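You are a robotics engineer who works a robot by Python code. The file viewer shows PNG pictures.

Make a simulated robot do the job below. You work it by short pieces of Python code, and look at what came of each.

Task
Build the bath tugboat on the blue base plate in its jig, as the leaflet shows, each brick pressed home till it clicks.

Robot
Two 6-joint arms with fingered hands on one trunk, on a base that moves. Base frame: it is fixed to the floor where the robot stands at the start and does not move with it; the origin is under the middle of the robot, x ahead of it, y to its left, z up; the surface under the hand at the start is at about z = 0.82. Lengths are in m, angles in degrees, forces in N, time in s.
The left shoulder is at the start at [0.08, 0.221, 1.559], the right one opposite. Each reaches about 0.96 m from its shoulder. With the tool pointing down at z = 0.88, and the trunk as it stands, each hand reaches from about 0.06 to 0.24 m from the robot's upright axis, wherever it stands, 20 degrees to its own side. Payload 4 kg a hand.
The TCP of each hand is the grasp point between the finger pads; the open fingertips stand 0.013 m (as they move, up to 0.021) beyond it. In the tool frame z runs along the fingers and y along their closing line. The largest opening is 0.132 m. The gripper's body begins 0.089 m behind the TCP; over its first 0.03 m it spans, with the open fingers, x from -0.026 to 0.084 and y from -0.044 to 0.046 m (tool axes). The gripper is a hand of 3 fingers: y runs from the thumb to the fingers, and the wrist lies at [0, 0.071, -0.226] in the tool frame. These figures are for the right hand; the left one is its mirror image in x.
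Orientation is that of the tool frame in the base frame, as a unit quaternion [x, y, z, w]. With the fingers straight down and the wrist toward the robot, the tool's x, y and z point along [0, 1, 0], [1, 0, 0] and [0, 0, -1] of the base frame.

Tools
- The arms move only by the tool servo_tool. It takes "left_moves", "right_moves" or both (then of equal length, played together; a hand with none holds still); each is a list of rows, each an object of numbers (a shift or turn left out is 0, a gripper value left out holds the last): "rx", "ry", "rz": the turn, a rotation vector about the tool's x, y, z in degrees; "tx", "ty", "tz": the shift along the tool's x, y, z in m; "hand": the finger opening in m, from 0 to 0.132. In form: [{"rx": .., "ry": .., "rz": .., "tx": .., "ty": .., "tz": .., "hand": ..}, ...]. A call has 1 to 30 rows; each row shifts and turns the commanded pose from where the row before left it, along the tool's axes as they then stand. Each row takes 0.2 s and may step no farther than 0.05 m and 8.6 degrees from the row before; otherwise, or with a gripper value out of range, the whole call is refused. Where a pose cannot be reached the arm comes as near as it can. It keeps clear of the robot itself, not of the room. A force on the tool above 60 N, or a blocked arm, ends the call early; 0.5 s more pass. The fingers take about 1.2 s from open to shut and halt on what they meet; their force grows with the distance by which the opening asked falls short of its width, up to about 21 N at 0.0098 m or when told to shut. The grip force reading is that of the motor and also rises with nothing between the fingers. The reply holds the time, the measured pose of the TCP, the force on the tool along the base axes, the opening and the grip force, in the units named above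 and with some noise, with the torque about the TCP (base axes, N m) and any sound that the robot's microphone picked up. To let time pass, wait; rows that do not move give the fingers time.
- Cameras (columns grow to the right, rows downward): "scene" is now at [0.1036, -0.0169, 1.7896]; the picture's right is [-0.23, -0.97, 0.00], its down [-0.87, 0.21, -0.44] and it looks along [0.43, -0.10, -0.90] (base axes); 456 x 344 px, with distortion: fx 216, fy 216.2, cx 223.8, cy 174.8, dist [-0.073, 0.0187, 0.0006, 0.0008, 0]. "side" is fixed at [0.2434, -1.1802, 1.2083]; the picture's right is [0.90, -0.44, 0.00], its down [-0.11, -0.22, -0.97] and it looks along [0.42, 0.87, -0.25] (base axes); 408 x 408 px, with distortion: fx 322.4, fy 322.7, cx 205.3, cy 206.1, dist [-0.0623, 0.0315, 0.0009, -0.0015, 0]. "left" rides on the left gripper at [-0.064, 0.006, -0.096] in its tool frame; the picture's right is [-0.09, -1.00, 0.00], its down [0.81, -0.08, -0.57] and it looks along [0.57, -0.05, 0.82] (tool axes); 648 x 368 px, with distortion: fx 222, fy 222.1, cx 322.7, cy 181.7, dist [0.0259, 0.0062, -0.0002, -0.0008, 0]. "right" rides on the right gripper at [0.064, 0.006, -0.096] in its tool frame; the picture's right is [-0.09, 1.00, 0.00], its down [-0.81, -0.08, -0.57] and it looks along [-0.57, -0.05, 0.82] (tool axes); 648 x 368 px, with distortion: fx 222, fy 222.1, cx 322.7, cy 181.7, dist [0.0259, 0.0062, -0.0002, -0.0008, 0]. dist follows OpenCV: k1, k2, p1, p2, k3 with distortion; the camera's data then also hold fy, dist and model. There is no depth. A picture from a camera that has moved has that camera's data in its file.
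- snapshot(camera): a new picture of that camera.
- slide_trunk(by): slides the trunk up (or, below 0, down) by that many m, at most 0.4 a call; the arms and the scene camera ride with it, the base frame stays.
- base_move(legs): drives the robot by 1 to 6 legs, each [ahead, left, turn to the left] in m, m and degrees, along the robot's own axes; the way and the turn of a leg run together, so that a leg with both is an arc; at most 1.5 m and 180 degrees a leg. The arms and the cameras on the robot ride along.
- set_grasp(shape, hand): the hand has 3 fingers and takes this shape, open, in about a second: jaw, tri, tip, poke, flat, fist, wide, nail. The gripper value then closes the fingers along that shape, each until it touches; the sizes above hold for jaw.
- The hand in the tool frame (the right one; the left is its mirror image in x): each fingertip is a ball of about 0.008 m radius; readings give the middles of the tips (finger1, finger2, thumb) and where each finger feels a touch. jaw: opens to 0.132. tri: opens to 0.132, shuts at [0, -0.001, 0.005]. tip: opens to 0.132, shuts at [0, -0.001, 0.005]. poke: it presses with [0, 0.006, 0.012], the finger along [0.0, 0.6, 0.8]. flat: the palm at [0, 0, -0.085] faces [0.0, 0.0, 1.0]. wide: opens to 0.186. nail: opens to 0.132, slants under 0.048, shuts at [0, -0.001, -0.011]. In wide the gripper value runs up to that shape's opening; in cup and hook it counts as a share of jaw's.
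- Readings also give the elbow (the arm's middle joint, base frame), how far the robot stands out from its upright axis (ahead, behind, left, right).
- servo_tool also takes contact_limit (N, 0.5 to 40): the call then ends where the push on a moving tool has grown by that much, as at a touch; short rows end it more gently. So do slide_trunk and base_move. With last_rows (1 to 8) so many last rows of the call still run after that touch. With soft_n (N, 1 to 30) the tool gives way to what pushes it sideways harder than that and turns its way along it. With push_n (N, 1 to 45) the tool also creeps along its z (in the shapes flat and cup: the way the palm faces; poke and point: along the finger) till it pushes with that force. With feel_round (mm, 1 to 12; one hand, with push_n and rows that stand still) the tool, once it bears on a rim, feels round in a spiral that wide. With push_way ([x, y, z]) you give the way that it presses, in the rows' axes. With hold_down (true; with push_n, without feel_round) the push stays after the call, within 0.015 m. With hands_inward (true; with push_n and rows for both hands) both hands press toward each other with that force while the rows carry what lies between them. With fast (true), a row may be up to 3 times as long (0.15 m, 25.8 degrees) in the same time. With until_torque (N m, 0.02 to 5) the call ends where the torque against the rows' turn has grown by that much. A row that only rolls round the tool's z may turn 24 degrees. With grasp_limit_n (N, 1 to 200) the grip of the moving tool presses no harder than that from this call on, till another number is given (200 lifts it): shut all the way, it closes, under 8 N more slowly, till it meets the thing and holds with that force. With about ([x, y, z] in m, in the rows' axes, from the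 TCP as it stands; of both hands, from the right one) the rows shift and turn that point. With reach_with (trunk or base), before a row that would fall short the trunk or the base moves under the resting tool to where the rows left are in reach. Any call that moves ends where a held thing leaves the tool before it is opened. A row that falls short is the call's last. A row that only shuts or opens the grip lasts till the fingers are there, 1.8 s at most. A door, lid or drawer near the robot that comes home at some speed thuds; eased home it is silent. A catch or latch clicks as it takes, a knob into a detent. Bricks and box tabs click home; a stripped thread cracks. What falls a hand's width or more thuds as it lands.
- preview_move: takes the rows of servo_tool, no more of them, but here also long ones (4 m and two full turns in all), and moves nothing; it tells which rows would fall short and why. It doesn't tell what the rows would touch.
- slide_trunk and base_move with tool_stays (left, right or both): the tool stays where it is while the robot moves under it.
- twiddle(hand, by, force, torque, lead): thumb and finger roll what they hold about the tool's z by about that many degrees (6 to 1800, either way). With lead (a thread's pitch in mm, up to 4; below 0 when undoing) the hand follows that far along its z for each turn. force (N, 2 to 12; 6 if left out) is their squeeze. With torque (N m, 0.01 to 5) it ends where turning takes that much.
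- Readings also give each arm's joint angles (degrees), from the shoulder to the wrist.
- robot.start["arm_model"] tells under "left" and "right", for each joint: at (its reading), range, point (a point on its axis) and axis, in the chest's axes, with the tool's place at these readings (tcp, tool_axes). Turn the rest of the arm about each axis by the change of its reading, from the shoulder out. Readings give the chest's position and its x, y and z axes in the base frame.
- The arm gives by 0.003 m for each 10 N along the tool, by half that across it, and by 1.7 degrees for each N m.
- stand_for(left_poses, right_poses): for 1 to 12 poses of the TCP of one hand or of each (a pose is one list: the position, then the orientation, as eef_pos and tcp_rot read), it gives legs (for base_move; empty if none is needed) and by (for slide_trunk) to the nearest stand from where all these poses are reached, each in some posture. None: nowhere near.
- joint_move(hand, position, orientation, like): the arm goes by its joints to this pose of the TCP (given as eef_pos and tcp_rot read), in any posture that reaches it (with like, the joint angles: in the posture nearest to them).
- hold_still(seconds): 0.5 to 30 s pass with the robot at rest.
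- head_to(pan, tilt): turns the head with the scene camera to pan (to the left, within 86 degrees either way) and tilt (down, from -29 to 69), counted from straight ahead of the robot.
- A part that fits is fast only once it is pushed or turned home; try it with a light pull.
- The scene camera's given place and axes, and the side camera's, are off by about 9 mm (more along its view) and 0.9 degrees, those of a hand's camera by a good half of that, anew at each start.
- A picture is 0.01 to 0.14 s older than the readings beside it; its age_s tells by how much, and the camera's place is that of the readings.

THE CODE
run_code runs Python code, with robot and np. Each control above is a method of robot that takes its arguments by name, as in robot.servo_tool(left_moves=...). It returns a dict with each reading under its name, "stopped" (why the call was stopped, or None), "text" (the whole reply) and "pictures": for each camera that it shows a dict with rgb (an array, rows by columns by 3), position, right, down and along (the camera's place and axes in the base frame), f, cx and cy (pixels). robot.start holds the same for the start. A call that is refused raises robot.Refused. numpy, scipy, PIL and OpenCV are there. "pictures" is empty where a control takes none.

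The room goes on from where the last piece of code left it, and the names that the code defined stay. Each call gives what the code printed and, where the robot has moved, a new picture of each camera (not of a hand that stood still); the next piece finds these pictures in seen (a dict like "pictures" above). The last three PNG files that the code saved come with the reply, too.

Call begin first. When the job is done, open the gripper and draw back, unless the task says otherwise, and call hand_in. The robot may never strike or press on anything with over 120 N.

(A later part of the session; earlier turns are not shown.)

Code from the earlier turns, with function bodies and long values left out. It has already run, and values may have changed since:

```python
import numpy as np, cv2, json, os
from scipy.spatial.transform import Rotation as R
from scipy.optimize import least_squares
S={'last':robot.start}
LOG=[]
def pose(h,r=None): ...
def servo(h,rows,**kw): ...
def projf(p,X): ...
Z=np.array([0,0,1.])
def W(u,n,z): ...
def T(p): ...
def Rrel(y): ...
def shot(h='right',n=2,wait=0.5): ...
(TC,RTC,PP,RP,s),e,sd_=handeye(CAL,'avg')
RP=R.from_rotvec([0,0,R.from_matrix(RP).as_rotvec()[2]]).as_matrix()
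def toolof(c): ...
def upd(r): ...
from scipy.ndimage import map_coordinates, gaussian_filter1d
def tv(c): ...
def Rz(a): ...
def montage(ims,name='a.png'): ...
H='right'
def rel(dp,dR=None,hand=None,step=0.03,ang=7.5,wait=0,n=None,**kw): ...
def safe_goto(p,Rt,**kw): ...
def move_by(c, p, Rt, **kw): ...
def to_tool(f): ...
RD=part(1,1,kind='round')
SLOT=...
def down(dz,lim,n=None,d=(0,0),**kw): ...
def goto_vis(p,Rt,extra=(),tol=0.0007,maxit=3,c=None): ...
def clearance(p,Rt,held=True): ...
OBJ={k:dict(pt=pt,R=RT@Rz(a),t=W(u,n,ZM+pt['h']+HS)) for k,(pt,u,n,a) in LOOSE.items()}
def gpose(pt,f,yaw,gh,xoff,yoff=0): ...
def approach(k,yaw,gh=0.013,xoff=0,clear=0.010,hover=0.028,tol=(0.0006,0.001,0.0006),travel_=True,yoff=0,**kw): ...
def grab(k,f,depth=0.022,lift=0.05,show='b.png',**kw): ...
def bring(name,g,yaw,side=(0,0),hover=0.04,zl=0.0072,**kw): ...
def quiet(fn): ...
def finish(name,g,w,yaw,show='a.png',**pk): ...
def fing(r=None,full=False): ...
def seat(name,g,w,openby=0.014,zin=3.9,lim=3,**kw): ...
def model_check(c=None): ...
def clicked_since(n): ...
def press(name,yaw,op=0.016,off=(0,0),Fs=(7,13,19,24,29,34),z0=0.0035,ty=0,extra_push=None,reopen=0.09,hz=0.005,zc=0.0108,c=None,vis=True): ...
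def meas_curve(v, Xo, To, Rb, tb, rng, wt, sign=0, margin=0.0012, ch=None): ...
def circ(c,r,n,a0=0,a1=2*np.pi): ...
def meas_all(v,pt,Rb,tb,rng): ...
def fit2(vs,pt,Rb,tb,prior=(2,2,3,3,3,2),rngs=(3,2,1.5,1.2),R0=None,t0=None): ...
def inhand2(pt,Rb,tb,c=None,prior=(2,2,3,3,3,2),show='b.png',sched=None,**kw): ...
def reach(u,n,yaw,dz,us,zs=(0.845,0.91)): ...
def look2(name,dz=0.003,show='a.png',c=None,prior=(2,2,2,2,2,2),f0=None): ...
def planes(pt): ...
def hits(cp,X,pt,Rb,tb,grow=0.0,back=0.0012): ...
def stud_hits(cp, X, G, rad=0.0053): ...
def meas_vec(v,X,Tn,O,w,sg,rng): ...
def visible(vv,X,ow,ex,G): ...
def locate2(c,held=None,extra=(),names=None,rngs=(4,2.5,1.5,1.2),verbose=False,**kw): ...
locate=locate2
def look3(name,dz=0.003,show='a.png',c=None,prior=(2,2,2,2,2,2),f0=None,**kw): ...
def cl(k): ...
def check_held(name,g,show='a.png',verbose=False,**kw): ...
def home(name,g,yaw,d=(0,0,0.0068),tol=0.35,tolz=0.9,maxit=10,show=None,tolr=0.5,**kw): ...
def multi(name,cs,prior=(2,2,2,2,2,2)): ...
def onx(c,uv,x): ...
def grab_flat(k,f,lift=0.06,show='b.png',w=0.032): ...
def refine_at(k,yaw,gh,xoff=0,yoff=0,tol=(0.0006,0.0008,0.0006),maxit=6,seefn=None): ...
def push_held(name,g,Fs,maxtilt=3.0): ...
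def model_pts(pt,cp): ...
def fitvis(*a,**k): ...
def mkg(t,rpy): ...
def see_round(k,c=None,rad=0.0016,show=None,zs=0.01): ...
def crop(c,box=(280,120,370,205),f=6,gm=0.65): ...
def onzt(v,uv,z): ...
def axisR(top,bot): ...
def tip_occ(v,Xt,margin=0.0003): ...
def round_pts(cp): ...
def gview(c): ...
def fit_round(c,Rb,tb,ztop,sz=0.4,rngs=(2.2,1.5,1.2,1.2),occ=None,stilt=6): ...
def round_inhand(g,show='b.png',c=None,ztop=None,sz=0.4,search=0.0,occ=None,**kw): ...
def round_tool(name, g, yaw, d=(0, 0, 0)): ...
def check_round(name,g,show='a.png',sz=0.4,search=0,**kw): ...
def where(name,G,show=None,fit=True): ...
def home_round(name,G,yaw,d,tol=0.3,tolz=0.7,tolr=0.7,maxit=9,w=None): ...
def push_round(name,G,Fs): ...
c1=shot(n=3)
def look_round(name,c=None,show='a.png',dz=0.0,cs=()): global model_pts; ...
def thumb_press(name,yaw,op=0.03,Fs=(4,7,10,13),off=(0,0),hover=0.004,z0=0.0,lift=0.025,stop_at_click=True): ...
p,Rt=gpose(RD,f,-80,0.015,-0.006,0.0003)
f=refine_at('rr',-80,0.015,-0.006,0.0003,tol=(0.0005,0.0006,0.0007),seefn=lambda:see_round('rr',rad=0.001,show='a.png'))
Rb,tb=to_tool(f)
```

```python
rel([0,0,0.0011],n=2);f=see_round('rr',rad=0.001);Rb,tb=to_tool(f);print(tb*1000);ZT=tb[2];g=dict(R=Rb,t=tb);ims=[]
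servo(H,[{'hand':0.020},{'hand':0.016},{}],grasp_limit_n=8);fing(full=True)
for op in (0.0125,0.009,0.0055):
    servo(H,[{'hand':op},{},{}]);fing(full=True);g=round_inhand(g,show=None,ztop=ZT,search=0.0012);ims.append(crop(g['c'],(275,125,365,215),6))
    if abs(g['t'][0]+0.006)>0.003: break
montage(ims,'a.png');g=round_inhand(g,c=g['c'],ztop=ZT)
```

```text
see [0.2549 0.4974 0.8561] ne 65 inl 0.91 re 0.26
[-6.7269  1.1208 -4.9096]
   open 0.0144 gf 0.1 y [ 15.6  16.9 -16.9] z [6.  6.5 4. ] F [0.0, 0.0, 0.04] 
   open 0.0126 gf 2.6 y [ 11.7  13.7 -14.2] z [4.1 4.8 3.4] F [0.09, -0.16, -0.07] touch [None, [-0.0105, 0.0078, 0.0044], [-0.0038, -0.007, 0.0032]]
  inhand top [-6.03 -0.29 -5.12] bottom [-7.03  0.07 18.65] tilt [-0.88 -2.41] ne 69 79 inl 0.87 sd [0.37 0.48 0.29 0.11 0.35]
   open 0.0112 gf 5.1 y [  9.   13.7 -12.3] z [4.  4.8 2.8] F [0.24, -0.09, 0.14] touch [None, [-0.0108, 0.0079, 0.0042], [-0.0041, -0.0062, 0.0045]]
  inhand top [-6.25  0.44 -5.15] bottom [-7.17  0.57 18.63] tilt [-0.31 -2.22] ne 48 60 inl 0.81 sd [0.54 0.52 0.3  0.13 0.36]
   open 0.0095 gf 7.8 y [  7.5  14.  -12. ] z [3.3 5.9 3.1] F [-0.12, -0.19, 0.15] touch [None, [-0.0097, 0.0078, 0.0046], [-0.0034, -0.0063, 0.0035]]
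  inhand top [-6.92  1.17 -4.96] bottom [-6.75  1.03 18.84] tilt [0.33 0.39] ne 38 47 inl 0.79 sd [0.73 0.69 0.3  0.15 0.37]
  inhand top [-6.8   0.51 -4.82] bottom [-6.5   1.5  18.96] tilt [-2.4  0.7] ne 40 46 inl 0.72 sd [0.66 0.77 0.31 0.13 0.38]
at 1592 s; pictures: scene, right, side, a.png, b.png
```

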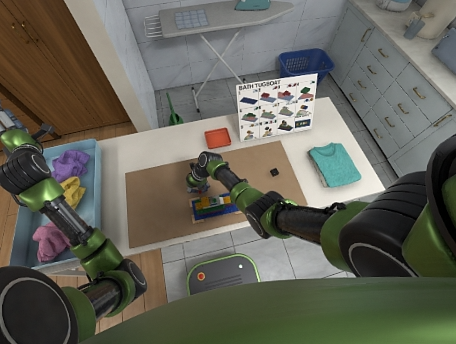

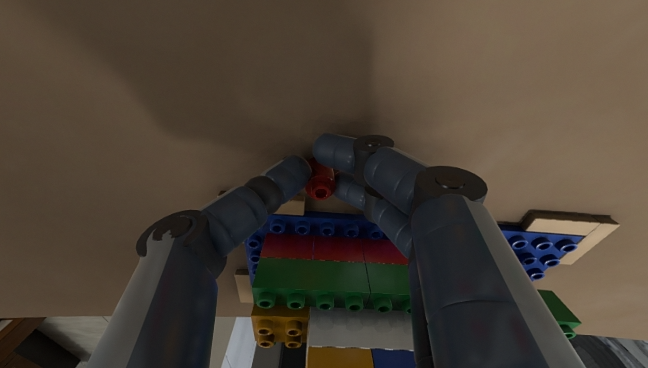

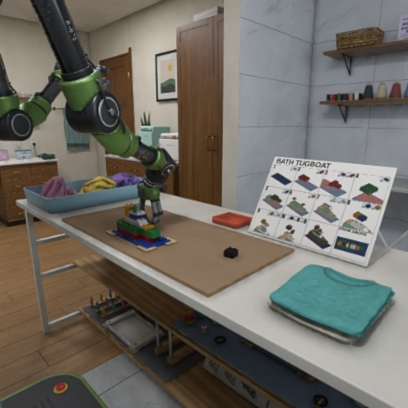

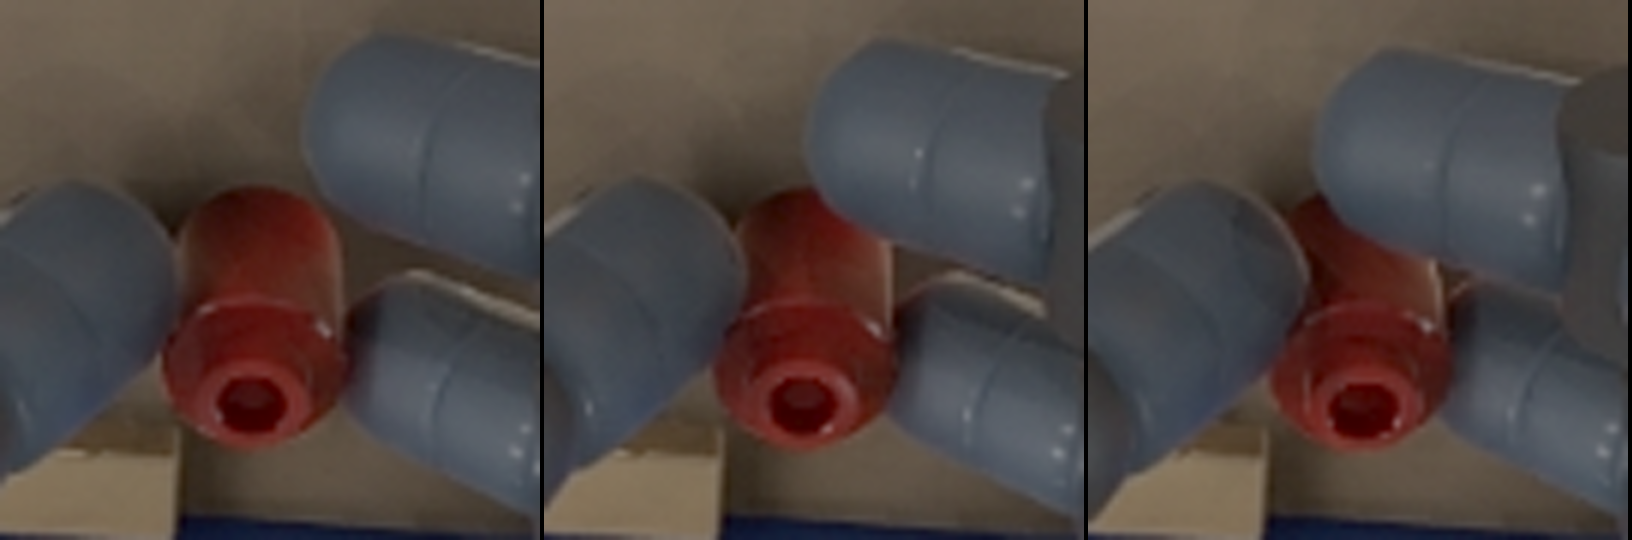

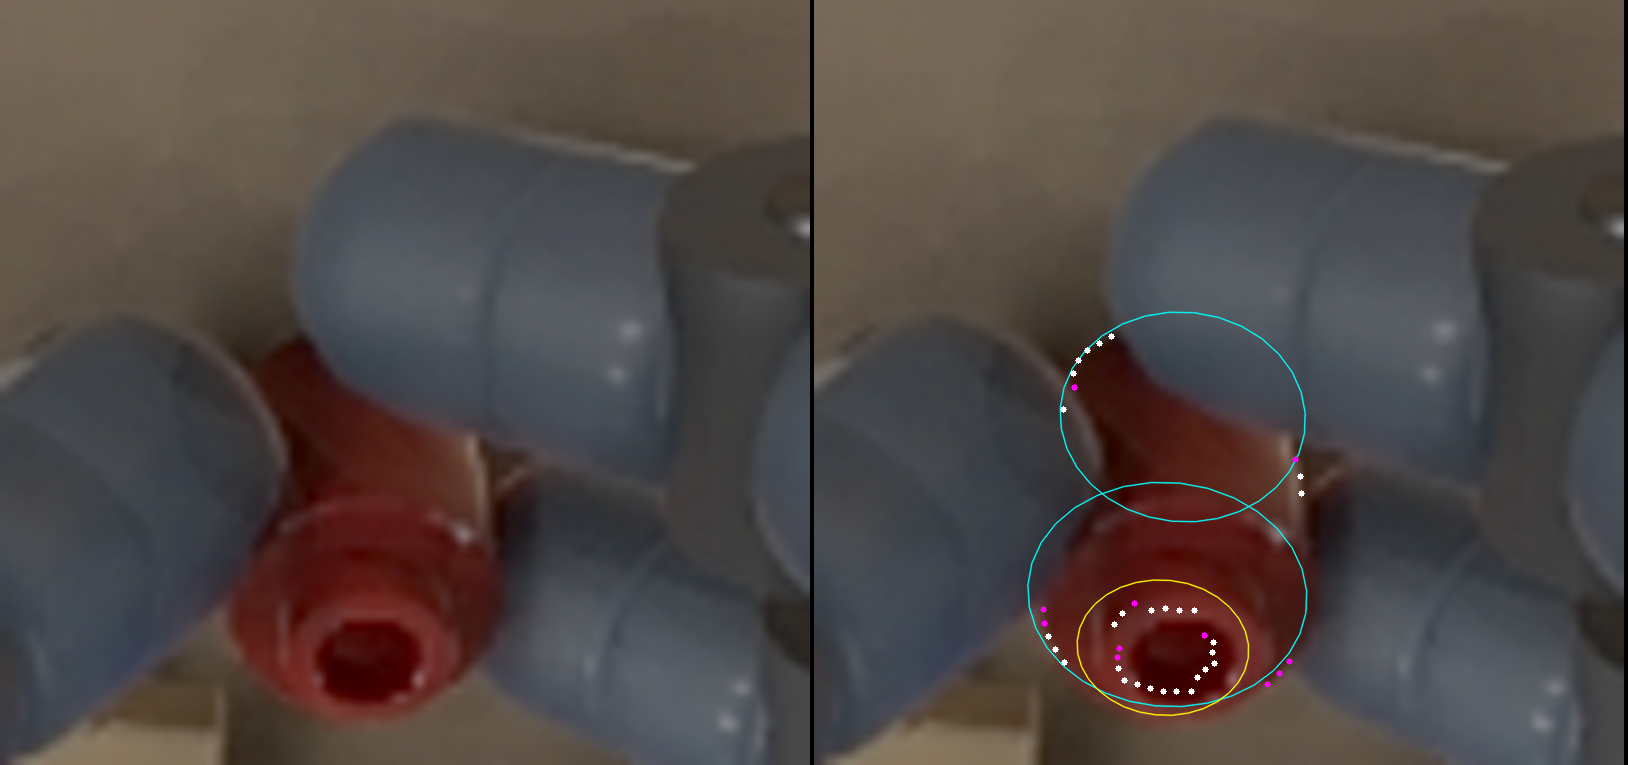

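```python
def meas_col(v,im,X,Tn,O,w,sg,rng):
    # im: 2 channels (colour strength, brightness); silhouettes fall outward in the first, the hole's rim rises in the second
    uv=projf(v,X);d=projf(v,Tn)-uv;d/=np.linalg.norm(d,axis=1,keepdims=True);nr=np.c_[-d[:,1],d[:,0]];nr*=np.where(((projf(v,O)-uv)*nr).sum(1)<0,-1,1)[:,None]
    ts=np.arange(-rng-1.5,rng+1.51,0.25);P=(uv[:,None]+ts[None,:,None]*nr[:,None]).astype(np.float32);pr=cv2.remap(im,P[...,0],P[...,1],cv2.INTER_CUBIC)
    gr=gaussian_filter1d(pr,1.8,axis=1,order=1,mode='nearest')*4;g=np.where(sg[:,None]>0,gr[...,1],-gr[...,0])
    gw=np.where(np.abs(ts)[None]>rng,-1,g*np.exp(-0.5*(ts[None]/(rng*1.2))**2));m=gw.argmax(1);I=np.arange(len(m))
    for it in range(8):
        m=np.clip(m,1,len(ts)-2);a,b,c_=g[I,m-1],g[I,m],g[I,m+1];m=m+np.where((c_>b)&(c_>a),1,np.where(a>b,-1,0))
    m=np.clip(m,1,len(ts)-2);a,b,c_=g[I,m-1],g[I,m],g[I,m+1];t=ts[m]+0.25*0.5*(a-c_)/(a-2*b+c_-1e-9);ok=(b>=a)&(b>=c_)&(np.abs(ts[m])<=rng)&(b>3)
    return X[ok],(uv+t[:,None]*nr)[ok],nr[ok],(w*np.minimum(1,b/10))[ok],ok
COL={'c':0}
def fit_round(c,Rb,tb,ztop,sz=0.4,rngs=(2.5,1.8,1.3,1.3),occ=None,stilt=6):
    v=gview(c);a=v['rgb'];k=COL['c'];im=np.dstack([a[...,k]-(a.sum(2)-a[...,k])/2,a.mean(2)]).astype(np.float32);R0,t0=Rb.copy(),tb.copy();x=np.zeros(5)
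    un=lambda x:(R.from_rotvec(np.radians([x[0],x[1],0])).as_matrix()@R0,t0+x[2:]/1000)
    for rng in rngs:
        Rb,tb=un(x);m=round_pts(Rb.T@(TC-tb));A=[q@Rb.T+tb for q in m[:3]]+m[3:];ok=~tip_occ(v,A[0],0.0001)
        if occ: ok&=~occ(A[0])
        n0=ok.sum();X,uv,nr,w0,_=meas_col(v,im,*[a_[ok] for a_ in A],rng);Xl=(X-tb)@Rb
        def f(x):
            Rb,tb=un(x);return ((projf(v,Xl@Rb.T+tb)-uv)*nr).sum(1)
        w=w0
        for it in range(4):
            s=least_squares(lambda x:np.r_[f(x)*w/0.3,x[:2]/stilt,x[2:4]/4,((t0[2]-ztop)*1000+x[4])/sz],x,max_nfev=5);x=s.x;w=w0/np.sqrt(1+(f(x)/(0.5 if it else 1.0))**2)
    Rb,tb=un(x);e=f(x);return dict(R=Rb,t=tb,c=c,ne=len(e),n0=n0,inl=(np.abs(e)<0.6).mean(),sc=(np.exp(-(e/0.7)**2)*w0).sum(),uv=uv,e=e,sd=np.sqrt(np.diag(np.linalg.pinv(s.jac.T@s.jac))))
c=g['c'];v=tv(c);top=onzt(v,(320.6,193.1),ZT);print(top*1000);bot=top+[0,-0.0005,0.0238]
g=round_inhand(dict(R=axisR(top,bot),t=top),c=c,ztop=ZT,search=0.0008,show='a.png')
rel([0,0,-0.006],n=4);g=round_inhand(g,ztop=ZT,show=None,search=0.0008);fing(full=True)
upd(robot.hold_still(seconds=5));g=round_inhand(g,ztop=ZT,search=0.0008);fing(full=True)
```

```text
[-7.7389  1.5663 -4.9096]
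  inhand top [-7.93  1.51 -4.57] bottom [-7.42 -0.14 19.16] tilt [3.98 1.23] ne 46 46 inl 0.93 sd [0.57 0.57 0.28 0.08 0.35]
  inhand top [-7.87  1.45 -4.68] bottom [-7.48 -0.18 19.06] tilt [3.92 0.94] ne 45 46 inl 0.91 sd [0.52 0.56 0.29 0.08 0.36]
   open 0.0092 gf 8.1 y [  7.5  14.2 -12. ] z [3.3 4.3 3.1] F [0.18, 0.02, -0.36] touch [None, [-0.0094, 0.0078, 0.005], [-0.0027, -0.0055, 0.0044]]
  inhand top [-7.7   0.47 -4.61] bottom [-8.02 -0.36 19.18] tilt [ 1.99 -0.78] ne 45 45 inl 0.89 sd [0.52 0.55 0.29 0.09 0.36]
   open 0.0088 gf 7.6 y [  7.5  13.  -12. ] z [3.3 5.1 4.3] F [-0.1, 0.13, -0.77] touch [None, [-0.0099, 0.0082, 0.005], [-0.0025, -0.0068, 0.0043]]
at 1599 s; pictures: scene, right, side, a.png, b.png
```

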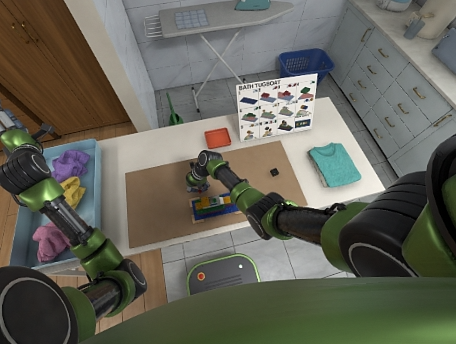

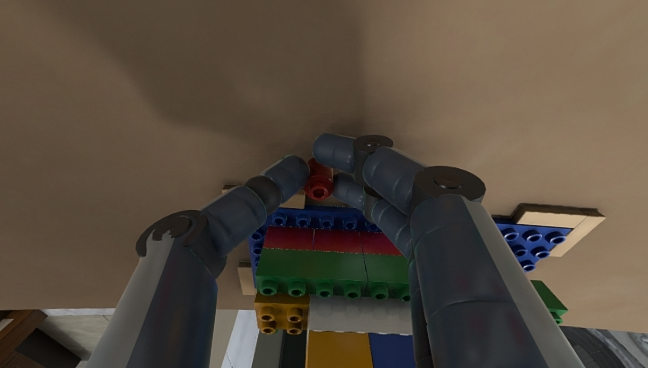

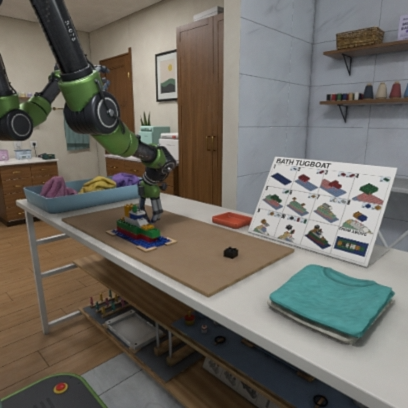

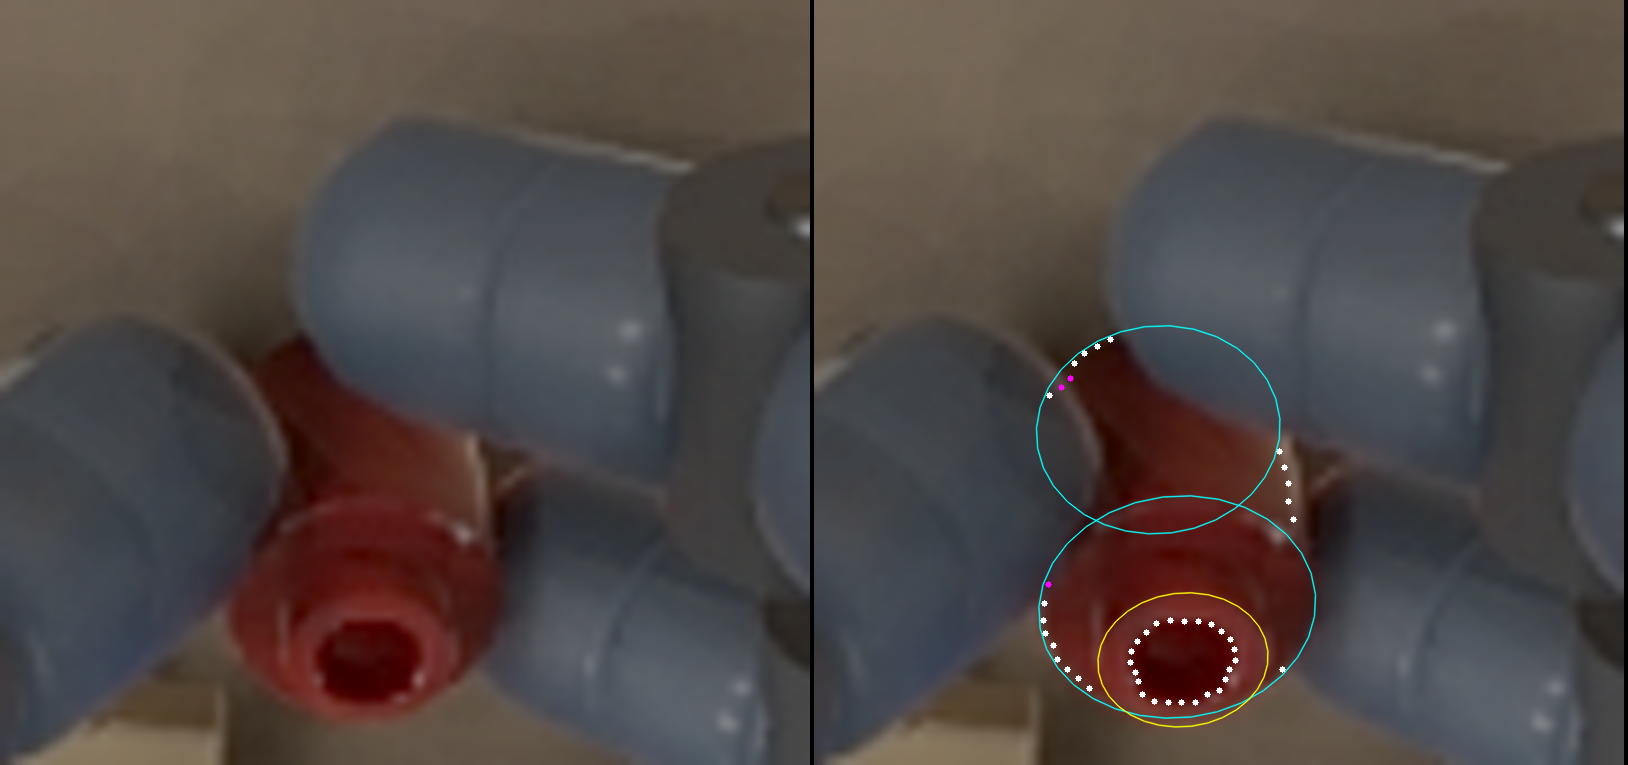

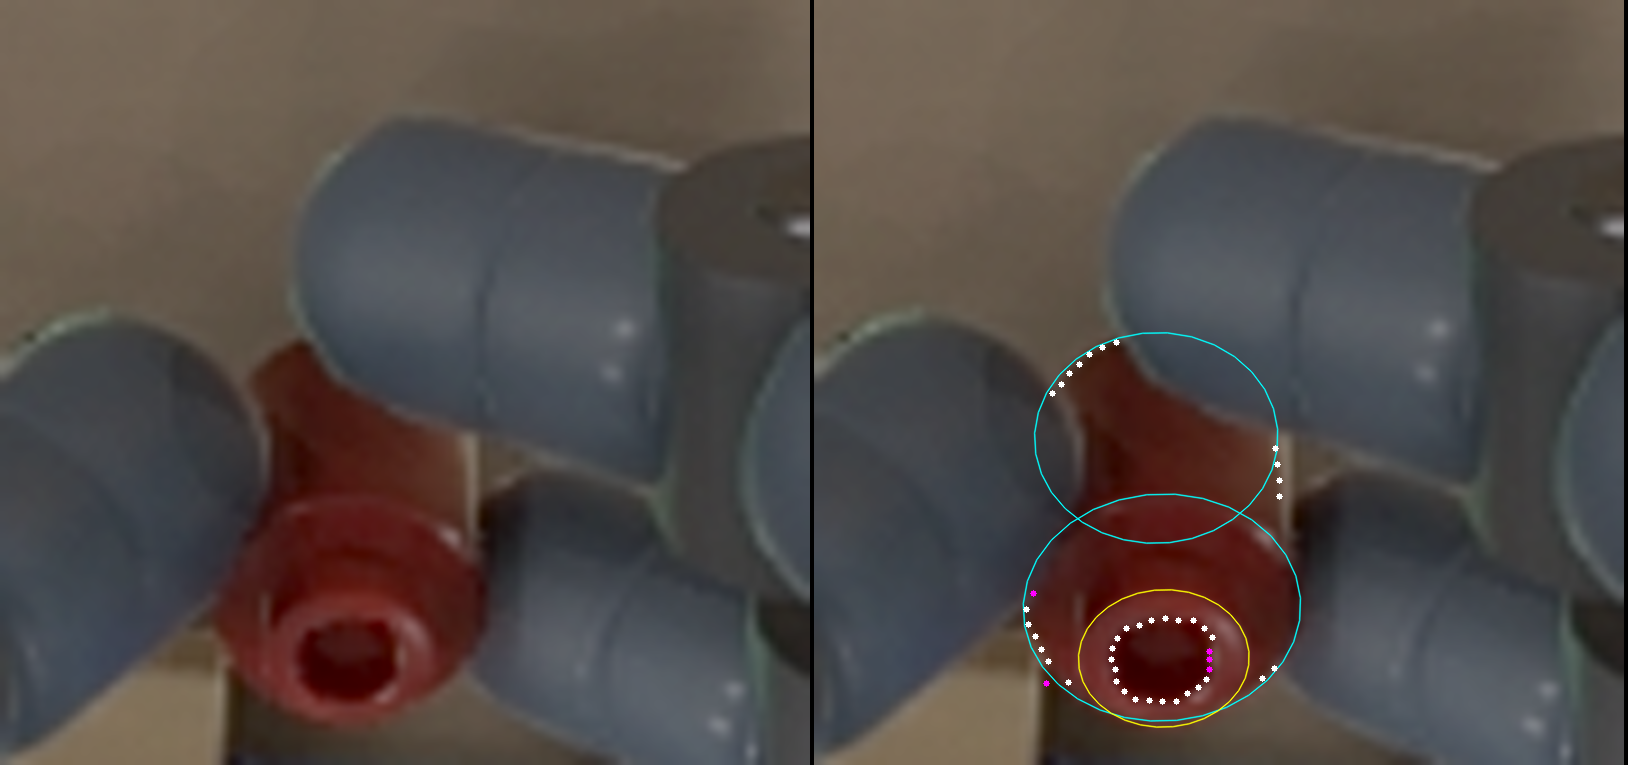

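```python
for i in range(4):
    upd(robot.hold_still(seconds=5));g=round_inhand(g,ztop=ZT,search=0.0006,show='b.png' if i==3 else None);fing(full=True)
    if g['t'][0]<-0.0095: break
```

```text
inhand top [-7.69  0.49 -4.59] bottom [-8.03 -0.39 19.19] tilt [ 2.11 -0.81] ne 45 45 inl 0.87 sd [0.53 0.55 0.29 0.09 0.36]
   open 0.0088 gf 7.5 y [  7.5  13.  -12. ] z [3.3 5.1 4.3] F [-0.02, -0.19, 0.08] touch [None, [-0.01, 0.0076, 0.005], [-0.0033, -0.007, 0.0037]]
  inhand top [-7.72  0.48 -4.58] bottom [-8.02 -0.29 19.2 ] tilt [ 1.85 -0.73] ne 45 45 inl 0.84 sd [0.54 0.55 0.29 0.09 0.36]
   open 0.0088 gf 6.7 y [  7.5  13.  -12. ] z [3.3 5.1 4.3] F [0.01, 0.19, 0.01] touch [None, [-0.0094, 0.0083, 0.0047], [-0.0023, -0.0068, 0.0039]]
  inhand top [-7.71  0.46 -4.6 ] bottom [-7.96 -0.29 19.19] tilt [ 1.82 -0.61] ne 45 45 inl 0.82 sd [0.53 0.55 0.29 0.09 0.36]
   open 0.0088 gf 7.5 y [  7.5  13.  -12. ] z [3.3 5.1 4.3] F [-0.13, -0.11, -0.02] touch [None, [-0.01, 0.0082, 0.0057], [-0.0038, -0.0066, 0.0035]]
  inhand top [-7.7   0.46 -4.61] bottom [-8.   -0.32 19.18] tilt [ 1.88 -0.72] ne 44 45 inl 0.89 sd [0.53 0.55 0.29 0.09 0.36]
   open 0.0088 gf 7.2 y [  7.5  13.  -12. ] z [3.3 5.1 4.3] F [-0.08, 0.17, 0.02] touch [None, [-0.0093, 0.0082, 0.005], [-0.0034, -0.0067, 0.0041]]
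at 1621 s; pictures: scene, side, b.png
```

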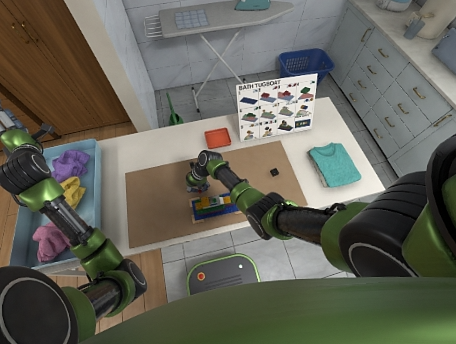

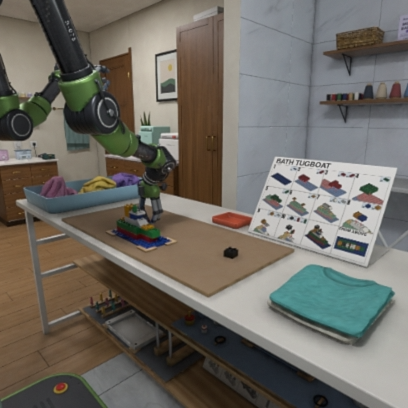

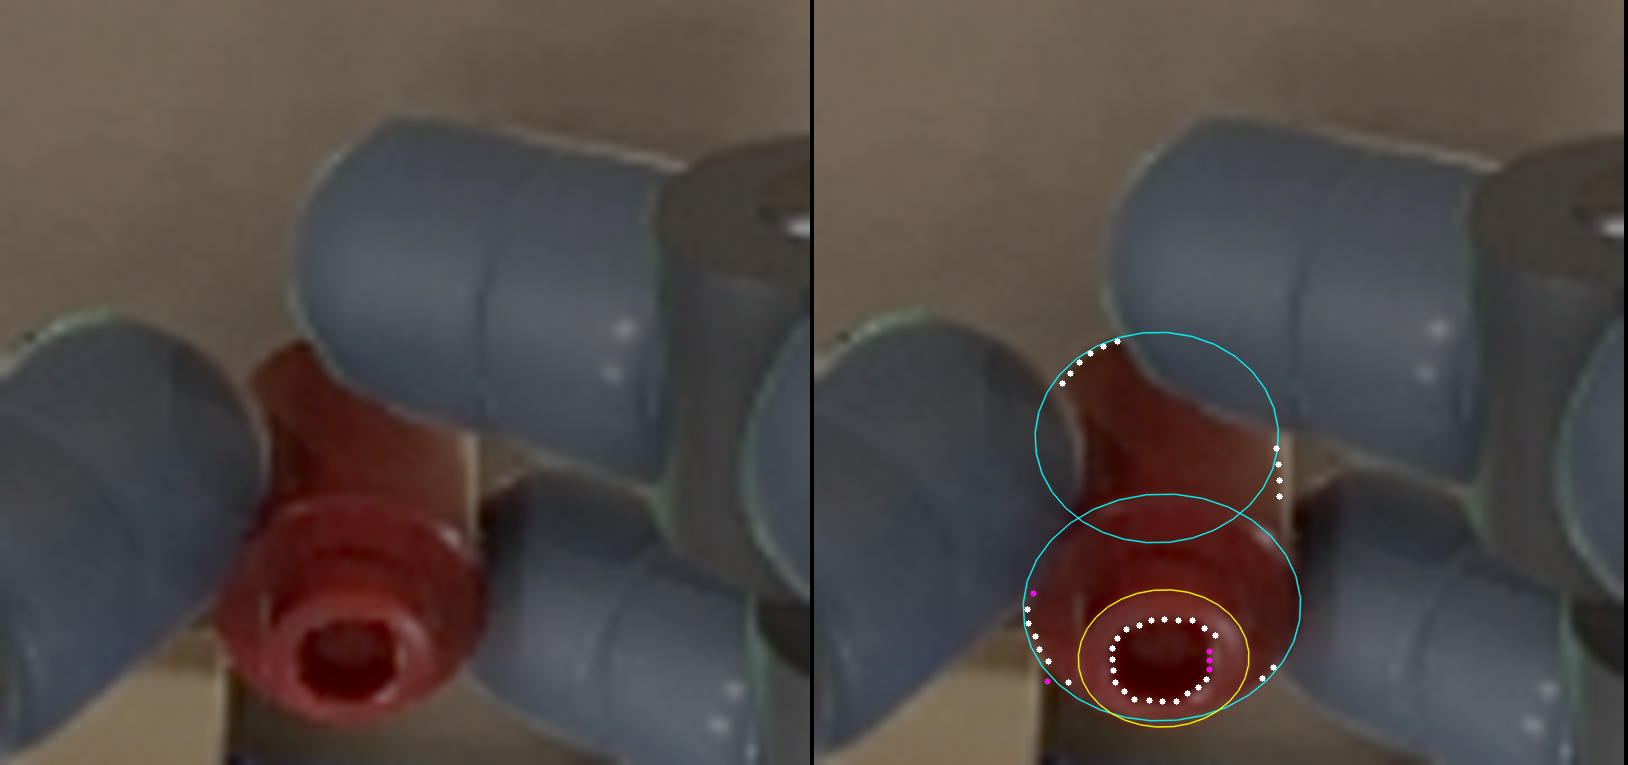

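```python
ZT=-0.0051
rel([0,0,-0.04],step=0.008);g=round_inhand(g,ztop=ZT,show=None,search=0.0006)
safe_goto(W(0.275,0.49,0.985),Rrel(-83),step=0.012);g=round_inhand(g,ztop=ZT,show=None,search=0.0006);fing();OBJ.pop('rr')
p,Rt=round_tool('RR',g,-85,(0,0.003,0.031));print(T(p),clearance(p,Rt));safe_goto(p,Rt,step=0.012,ang=4)
g=check_round('RR',g,search=0.0006,show='b.png')
r=move_by(g['c'],*round_tool('RR',g,-85,(0,0.003,0.012)),contact_limit=1.5,step=0.005);print(r['stopped'])
g=check_round('RR',g,search=0.0006);fing(full=True)
```

```text
inhand top [-7.57  0.5  -4.77] bottom [-7.88 -0.28 19.01] tilt [ 1.88 -0.74] ne 47 51 inl 0.79 sd [0.68 0.58 0.29 0.09 0.36]
  inhand top [-7.37  1.   -5.06] bottom [-7.15  0.08 18.72] tilt [2.21 0.53] ne 45 45 inl 0.91 sd [0.49 0.55 0.29 0.09 0.35]
   open 0.0084 gf 6.6 y [  7.5  13.  -11.8] z [3.3 5.1 4.6] F [0.18, 0.16, -0.06] touch
[0.3099 0.4326 0.9713] 0.004160817187366883
   RR off mm [ 2.13  2.58 31.95] deg [-0.8 -0. ] | top [-7.7  0.9 -4.7] bot [-7.7  0.  19.1] tilt [2.1 0. ] ne 43 inl 0.95 nloc 2211 F [-0.45, 0.03, 0.47] gf 6.8
None
   RR off mm [-0.11  2.41 11.66] deg [-0.   0.5] | top [-7.7  0.9 -4.6] bot [-7.8 -0.1 19.1] tilt [ 2.4 -0.1] ne 44 inl 0.93 nloc 2014 F [-0.19, 0.43, 0.01] gf 6.4
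   open 0.0084 gf 6.4 y [  7.5  13.  -11.8] z [3.3 5.1 4.6] F [-0.19, 0.43, 0.01] touch [None, [-0.0103, 0.0077, 0.0056], [-0.0026, -0.0065, 0.0036]]
at 1630 s; pictures: scene, right, side, b.png, a.png
```

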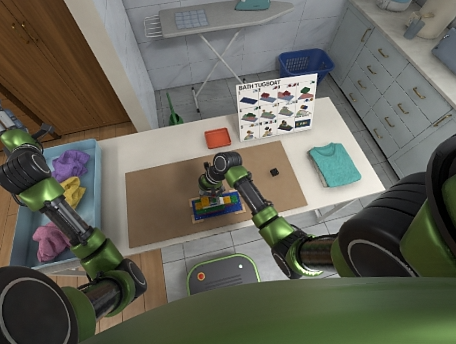

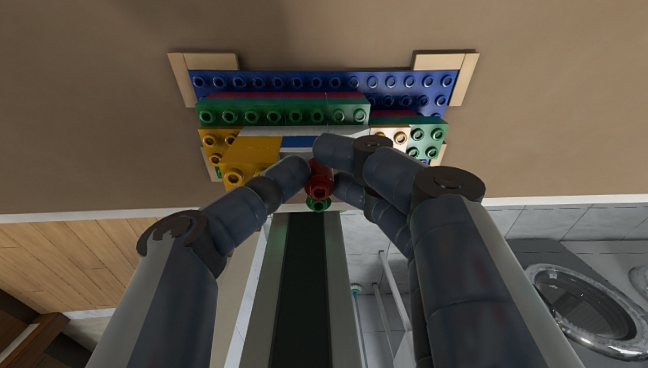

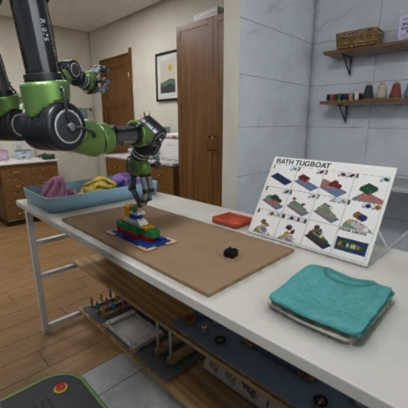

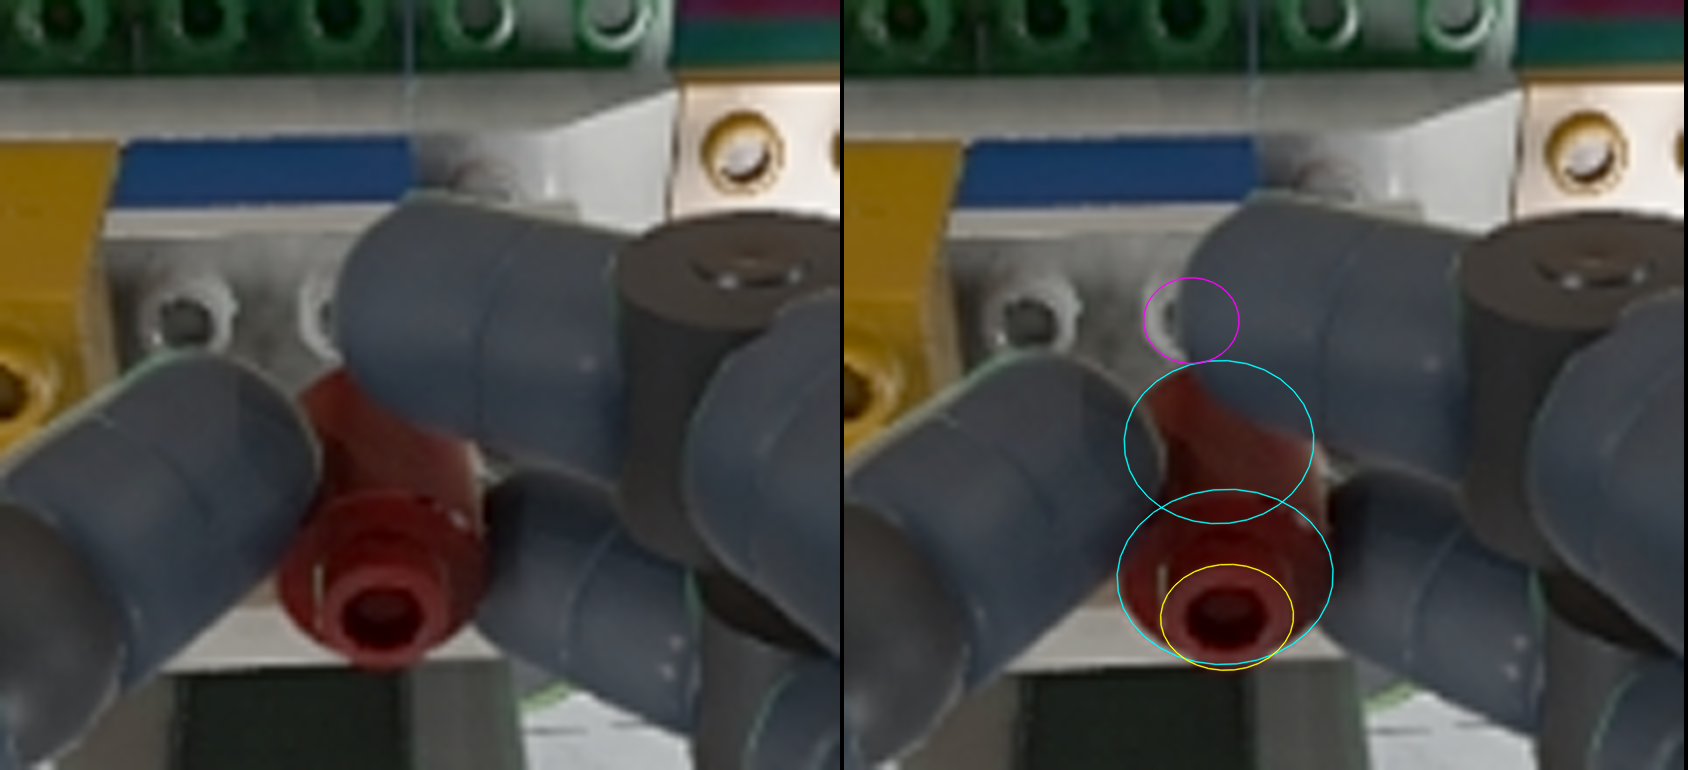

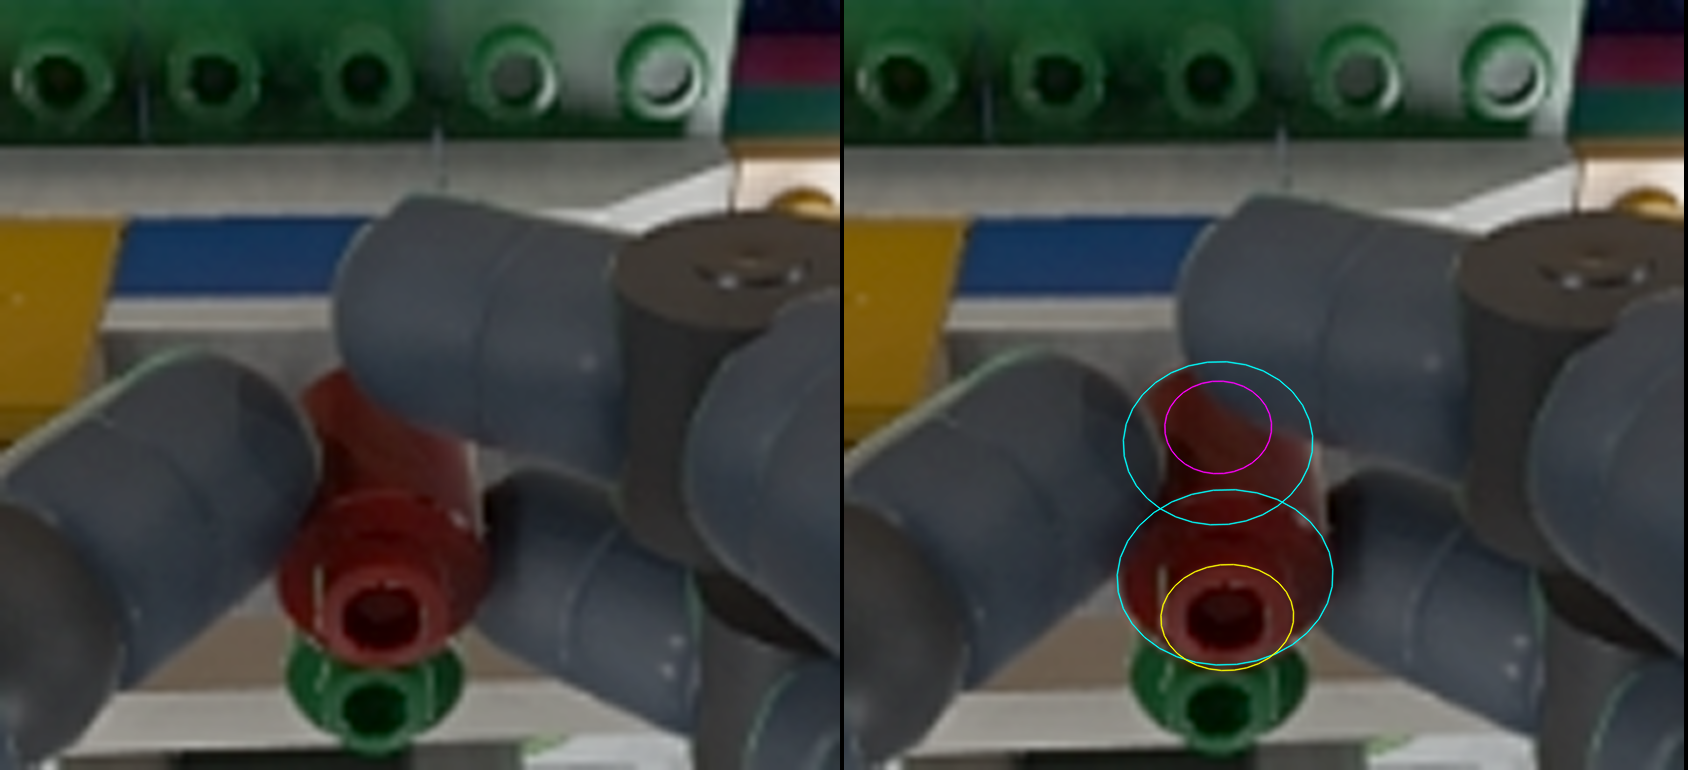

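```python
top=np.array([-7.45,0.93,-5.0])/1000;bot=np.array([-7.5,-0.03,18.78])/1000;G1=dict(R=axisR(top,bot),t=top)
n1=len(LOG)
w=home_round('RR',G1,-85,(0,0.0014,0.0066),tol=0.6,tolz=0.9,maxit=4)
w=home_round('RR',G1,-85,(0,0.0003,0.0060),tol=0.3,tolz=0.7,w=w)
fing(full=True)
d,rv=w['err']
if np.abs(d[:2]).max()<0.7:
    down(d[2]/1000-0.0033,1.5,d=-d[:2]/1000*0.5);w=where('RR',G1,show='a.png');fing(full=True)
print([(r['time'],r['heard']) for r in LOG[n1:] if 'heard' in r])
```

```text
rigid: off [-0.09  2.68 12.05] deg [-0.   0.4] F [0.02, 0.01, -0.58]
     rigid: off [-0.07  1.47  7.13] deg [-0.   0.4] F [-0.18, 0.27, -0.1]
     rigid: off [0.17 1.04 6.14] deg [-0.   0.4] F [-0.24, 0.14, 0.28]
     rigid: off [0.34 0.81 5.56] deg [0.  0.4] F [-0.05, -0.15, 0.28]
     rigid: off [-0.54  0.85  5.96] deg [0.  0.4] F [0.13, 0.03, -0.35]
     rigid: off [0.55 0.38 6.26] deg [-0.   0.4] F [-0.28, -0.11, -0.03]
     rigid: off [-0.14  0.47  5.9 ] deg [-0.   0.4] F [-0.16, -0.03, 0.13]
   open 0.0087 gf 6.5 y [  7.4  13.  -12.5] z [3.3 5.1 4.6] F [-0.16, -0.03, 0.13] touch [None, [-0.0105, 0.007, 0.0049], [-0.0031, -0.0068, 0.0041]]
  down 0.0025976987517068286 F [-0.8, 0.2, 1.2] z 0.9441 free
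   RR off mm [1.35 0.21 3.99] deg [-0.1 -2.9] | top [-7.2  0.5 -5. ] bot [-7.4  0.9 18.8] tilt [-1.  -0.6] ne 44 inl 0.95 nloc 2042 F [-0.03, 0.02, 0.83] gf 6.1
     rigid: off [0.41 0.07 3.96] deg [-0.   0.4] F [-0.03, 0.02, 0.83]
   open 0.0084 gf 6.1 y [  7.4  13.  -12.6] z [3.3 5.1 3.7] F [-0.03, 0.02, 0.83] touch [None, [-0.0092, 0.0073, 0.0057], [-0.0029, -0.0055, 0.0041]]
[]
at 1638 s; pictures: scene, right, side, a.png
```

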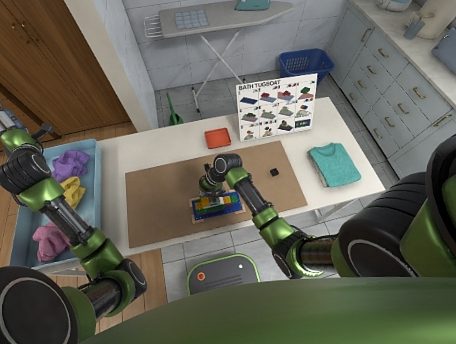

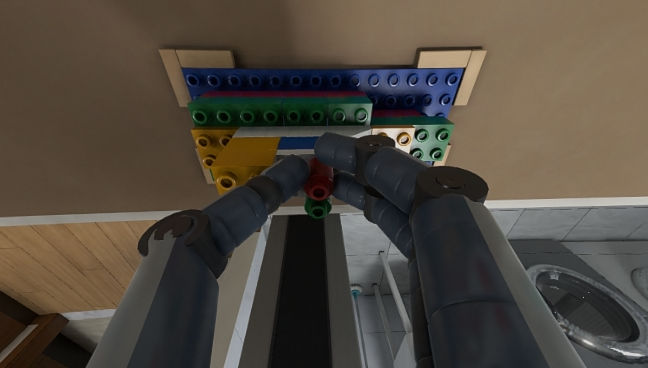

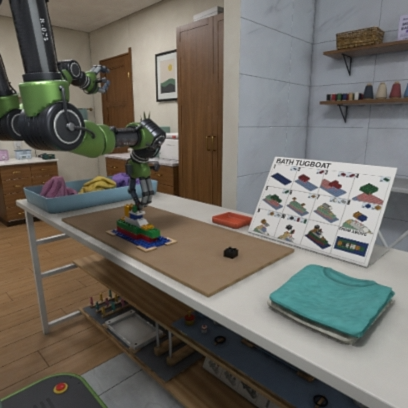

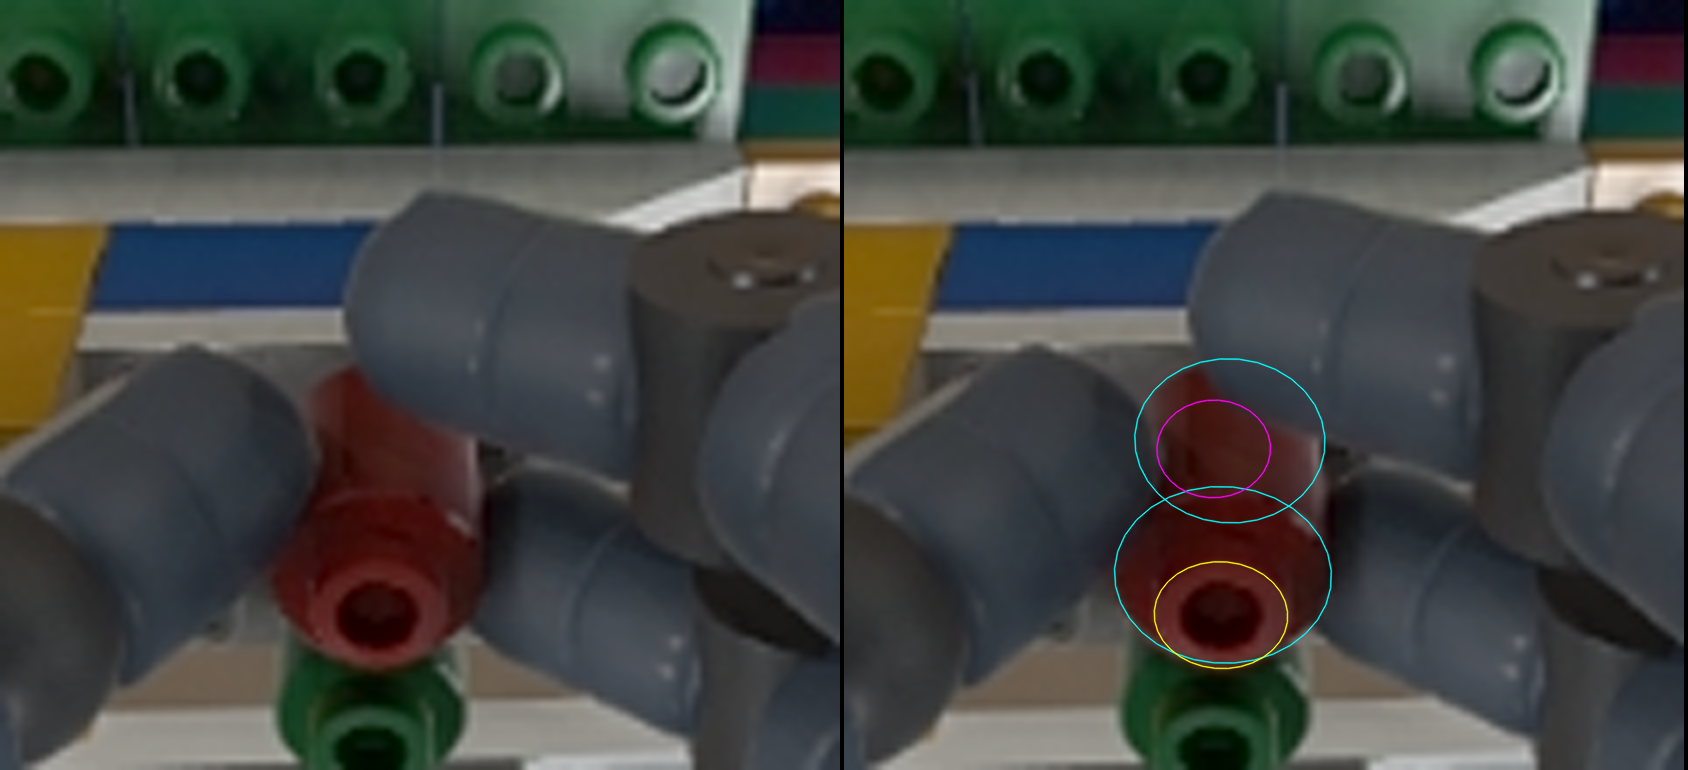

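```python
down(0.0,5,d=(-0.0005,0),n=2);w=where('RR',G1,fit=False)
w,ok=push_round('RR',G1,(2.5,));g=check_round('RR',dict(G1),search=0.0006);fing(full=True)
```

```text
down 0.0 F [0.6, -0.7, 0.9] z 0.9437 free
     rigid: off [-0.11 -0.93  3.33] deg [-0.   0.4] F [-0.21, -0.36, 0.59]
  push 2.5  F [ 0.4  -0.55  1.92] 
   open 0.0089 gf 7.0 y [  6.8  12.4 -12.8] z [2.3 4.6 2.7] F [0.4, -0.55, 1.92] touch
     rigid: off [-0.19 -1.04  2.24] deg [-0.   0.3] F [1.03, -0.02, 1.97]
   RR off mm [ 0.33 -0.88  2.2 ] deg [ 1.3 -0.8] | top [-7.8  0.9 -5. ] bot [-7.4  0.5 18.8] tilt [1.  1.1] ne 40 inl 0.88 nloc 2030 F [0.95, 0.09, 2.31] gf 7.0
   open 0.0089 gf 7.0 y [  6.8  12.4 -12.8] z [2.3 4.6 2.7] F [0.95, 0.09, 2.31] touch [None, [-0.0104, 0.0084, 0.0049], [-0.0028, -0.0056, 0.0038]]
at 1643 s; pictures: scene, side, b.png, a.png
```

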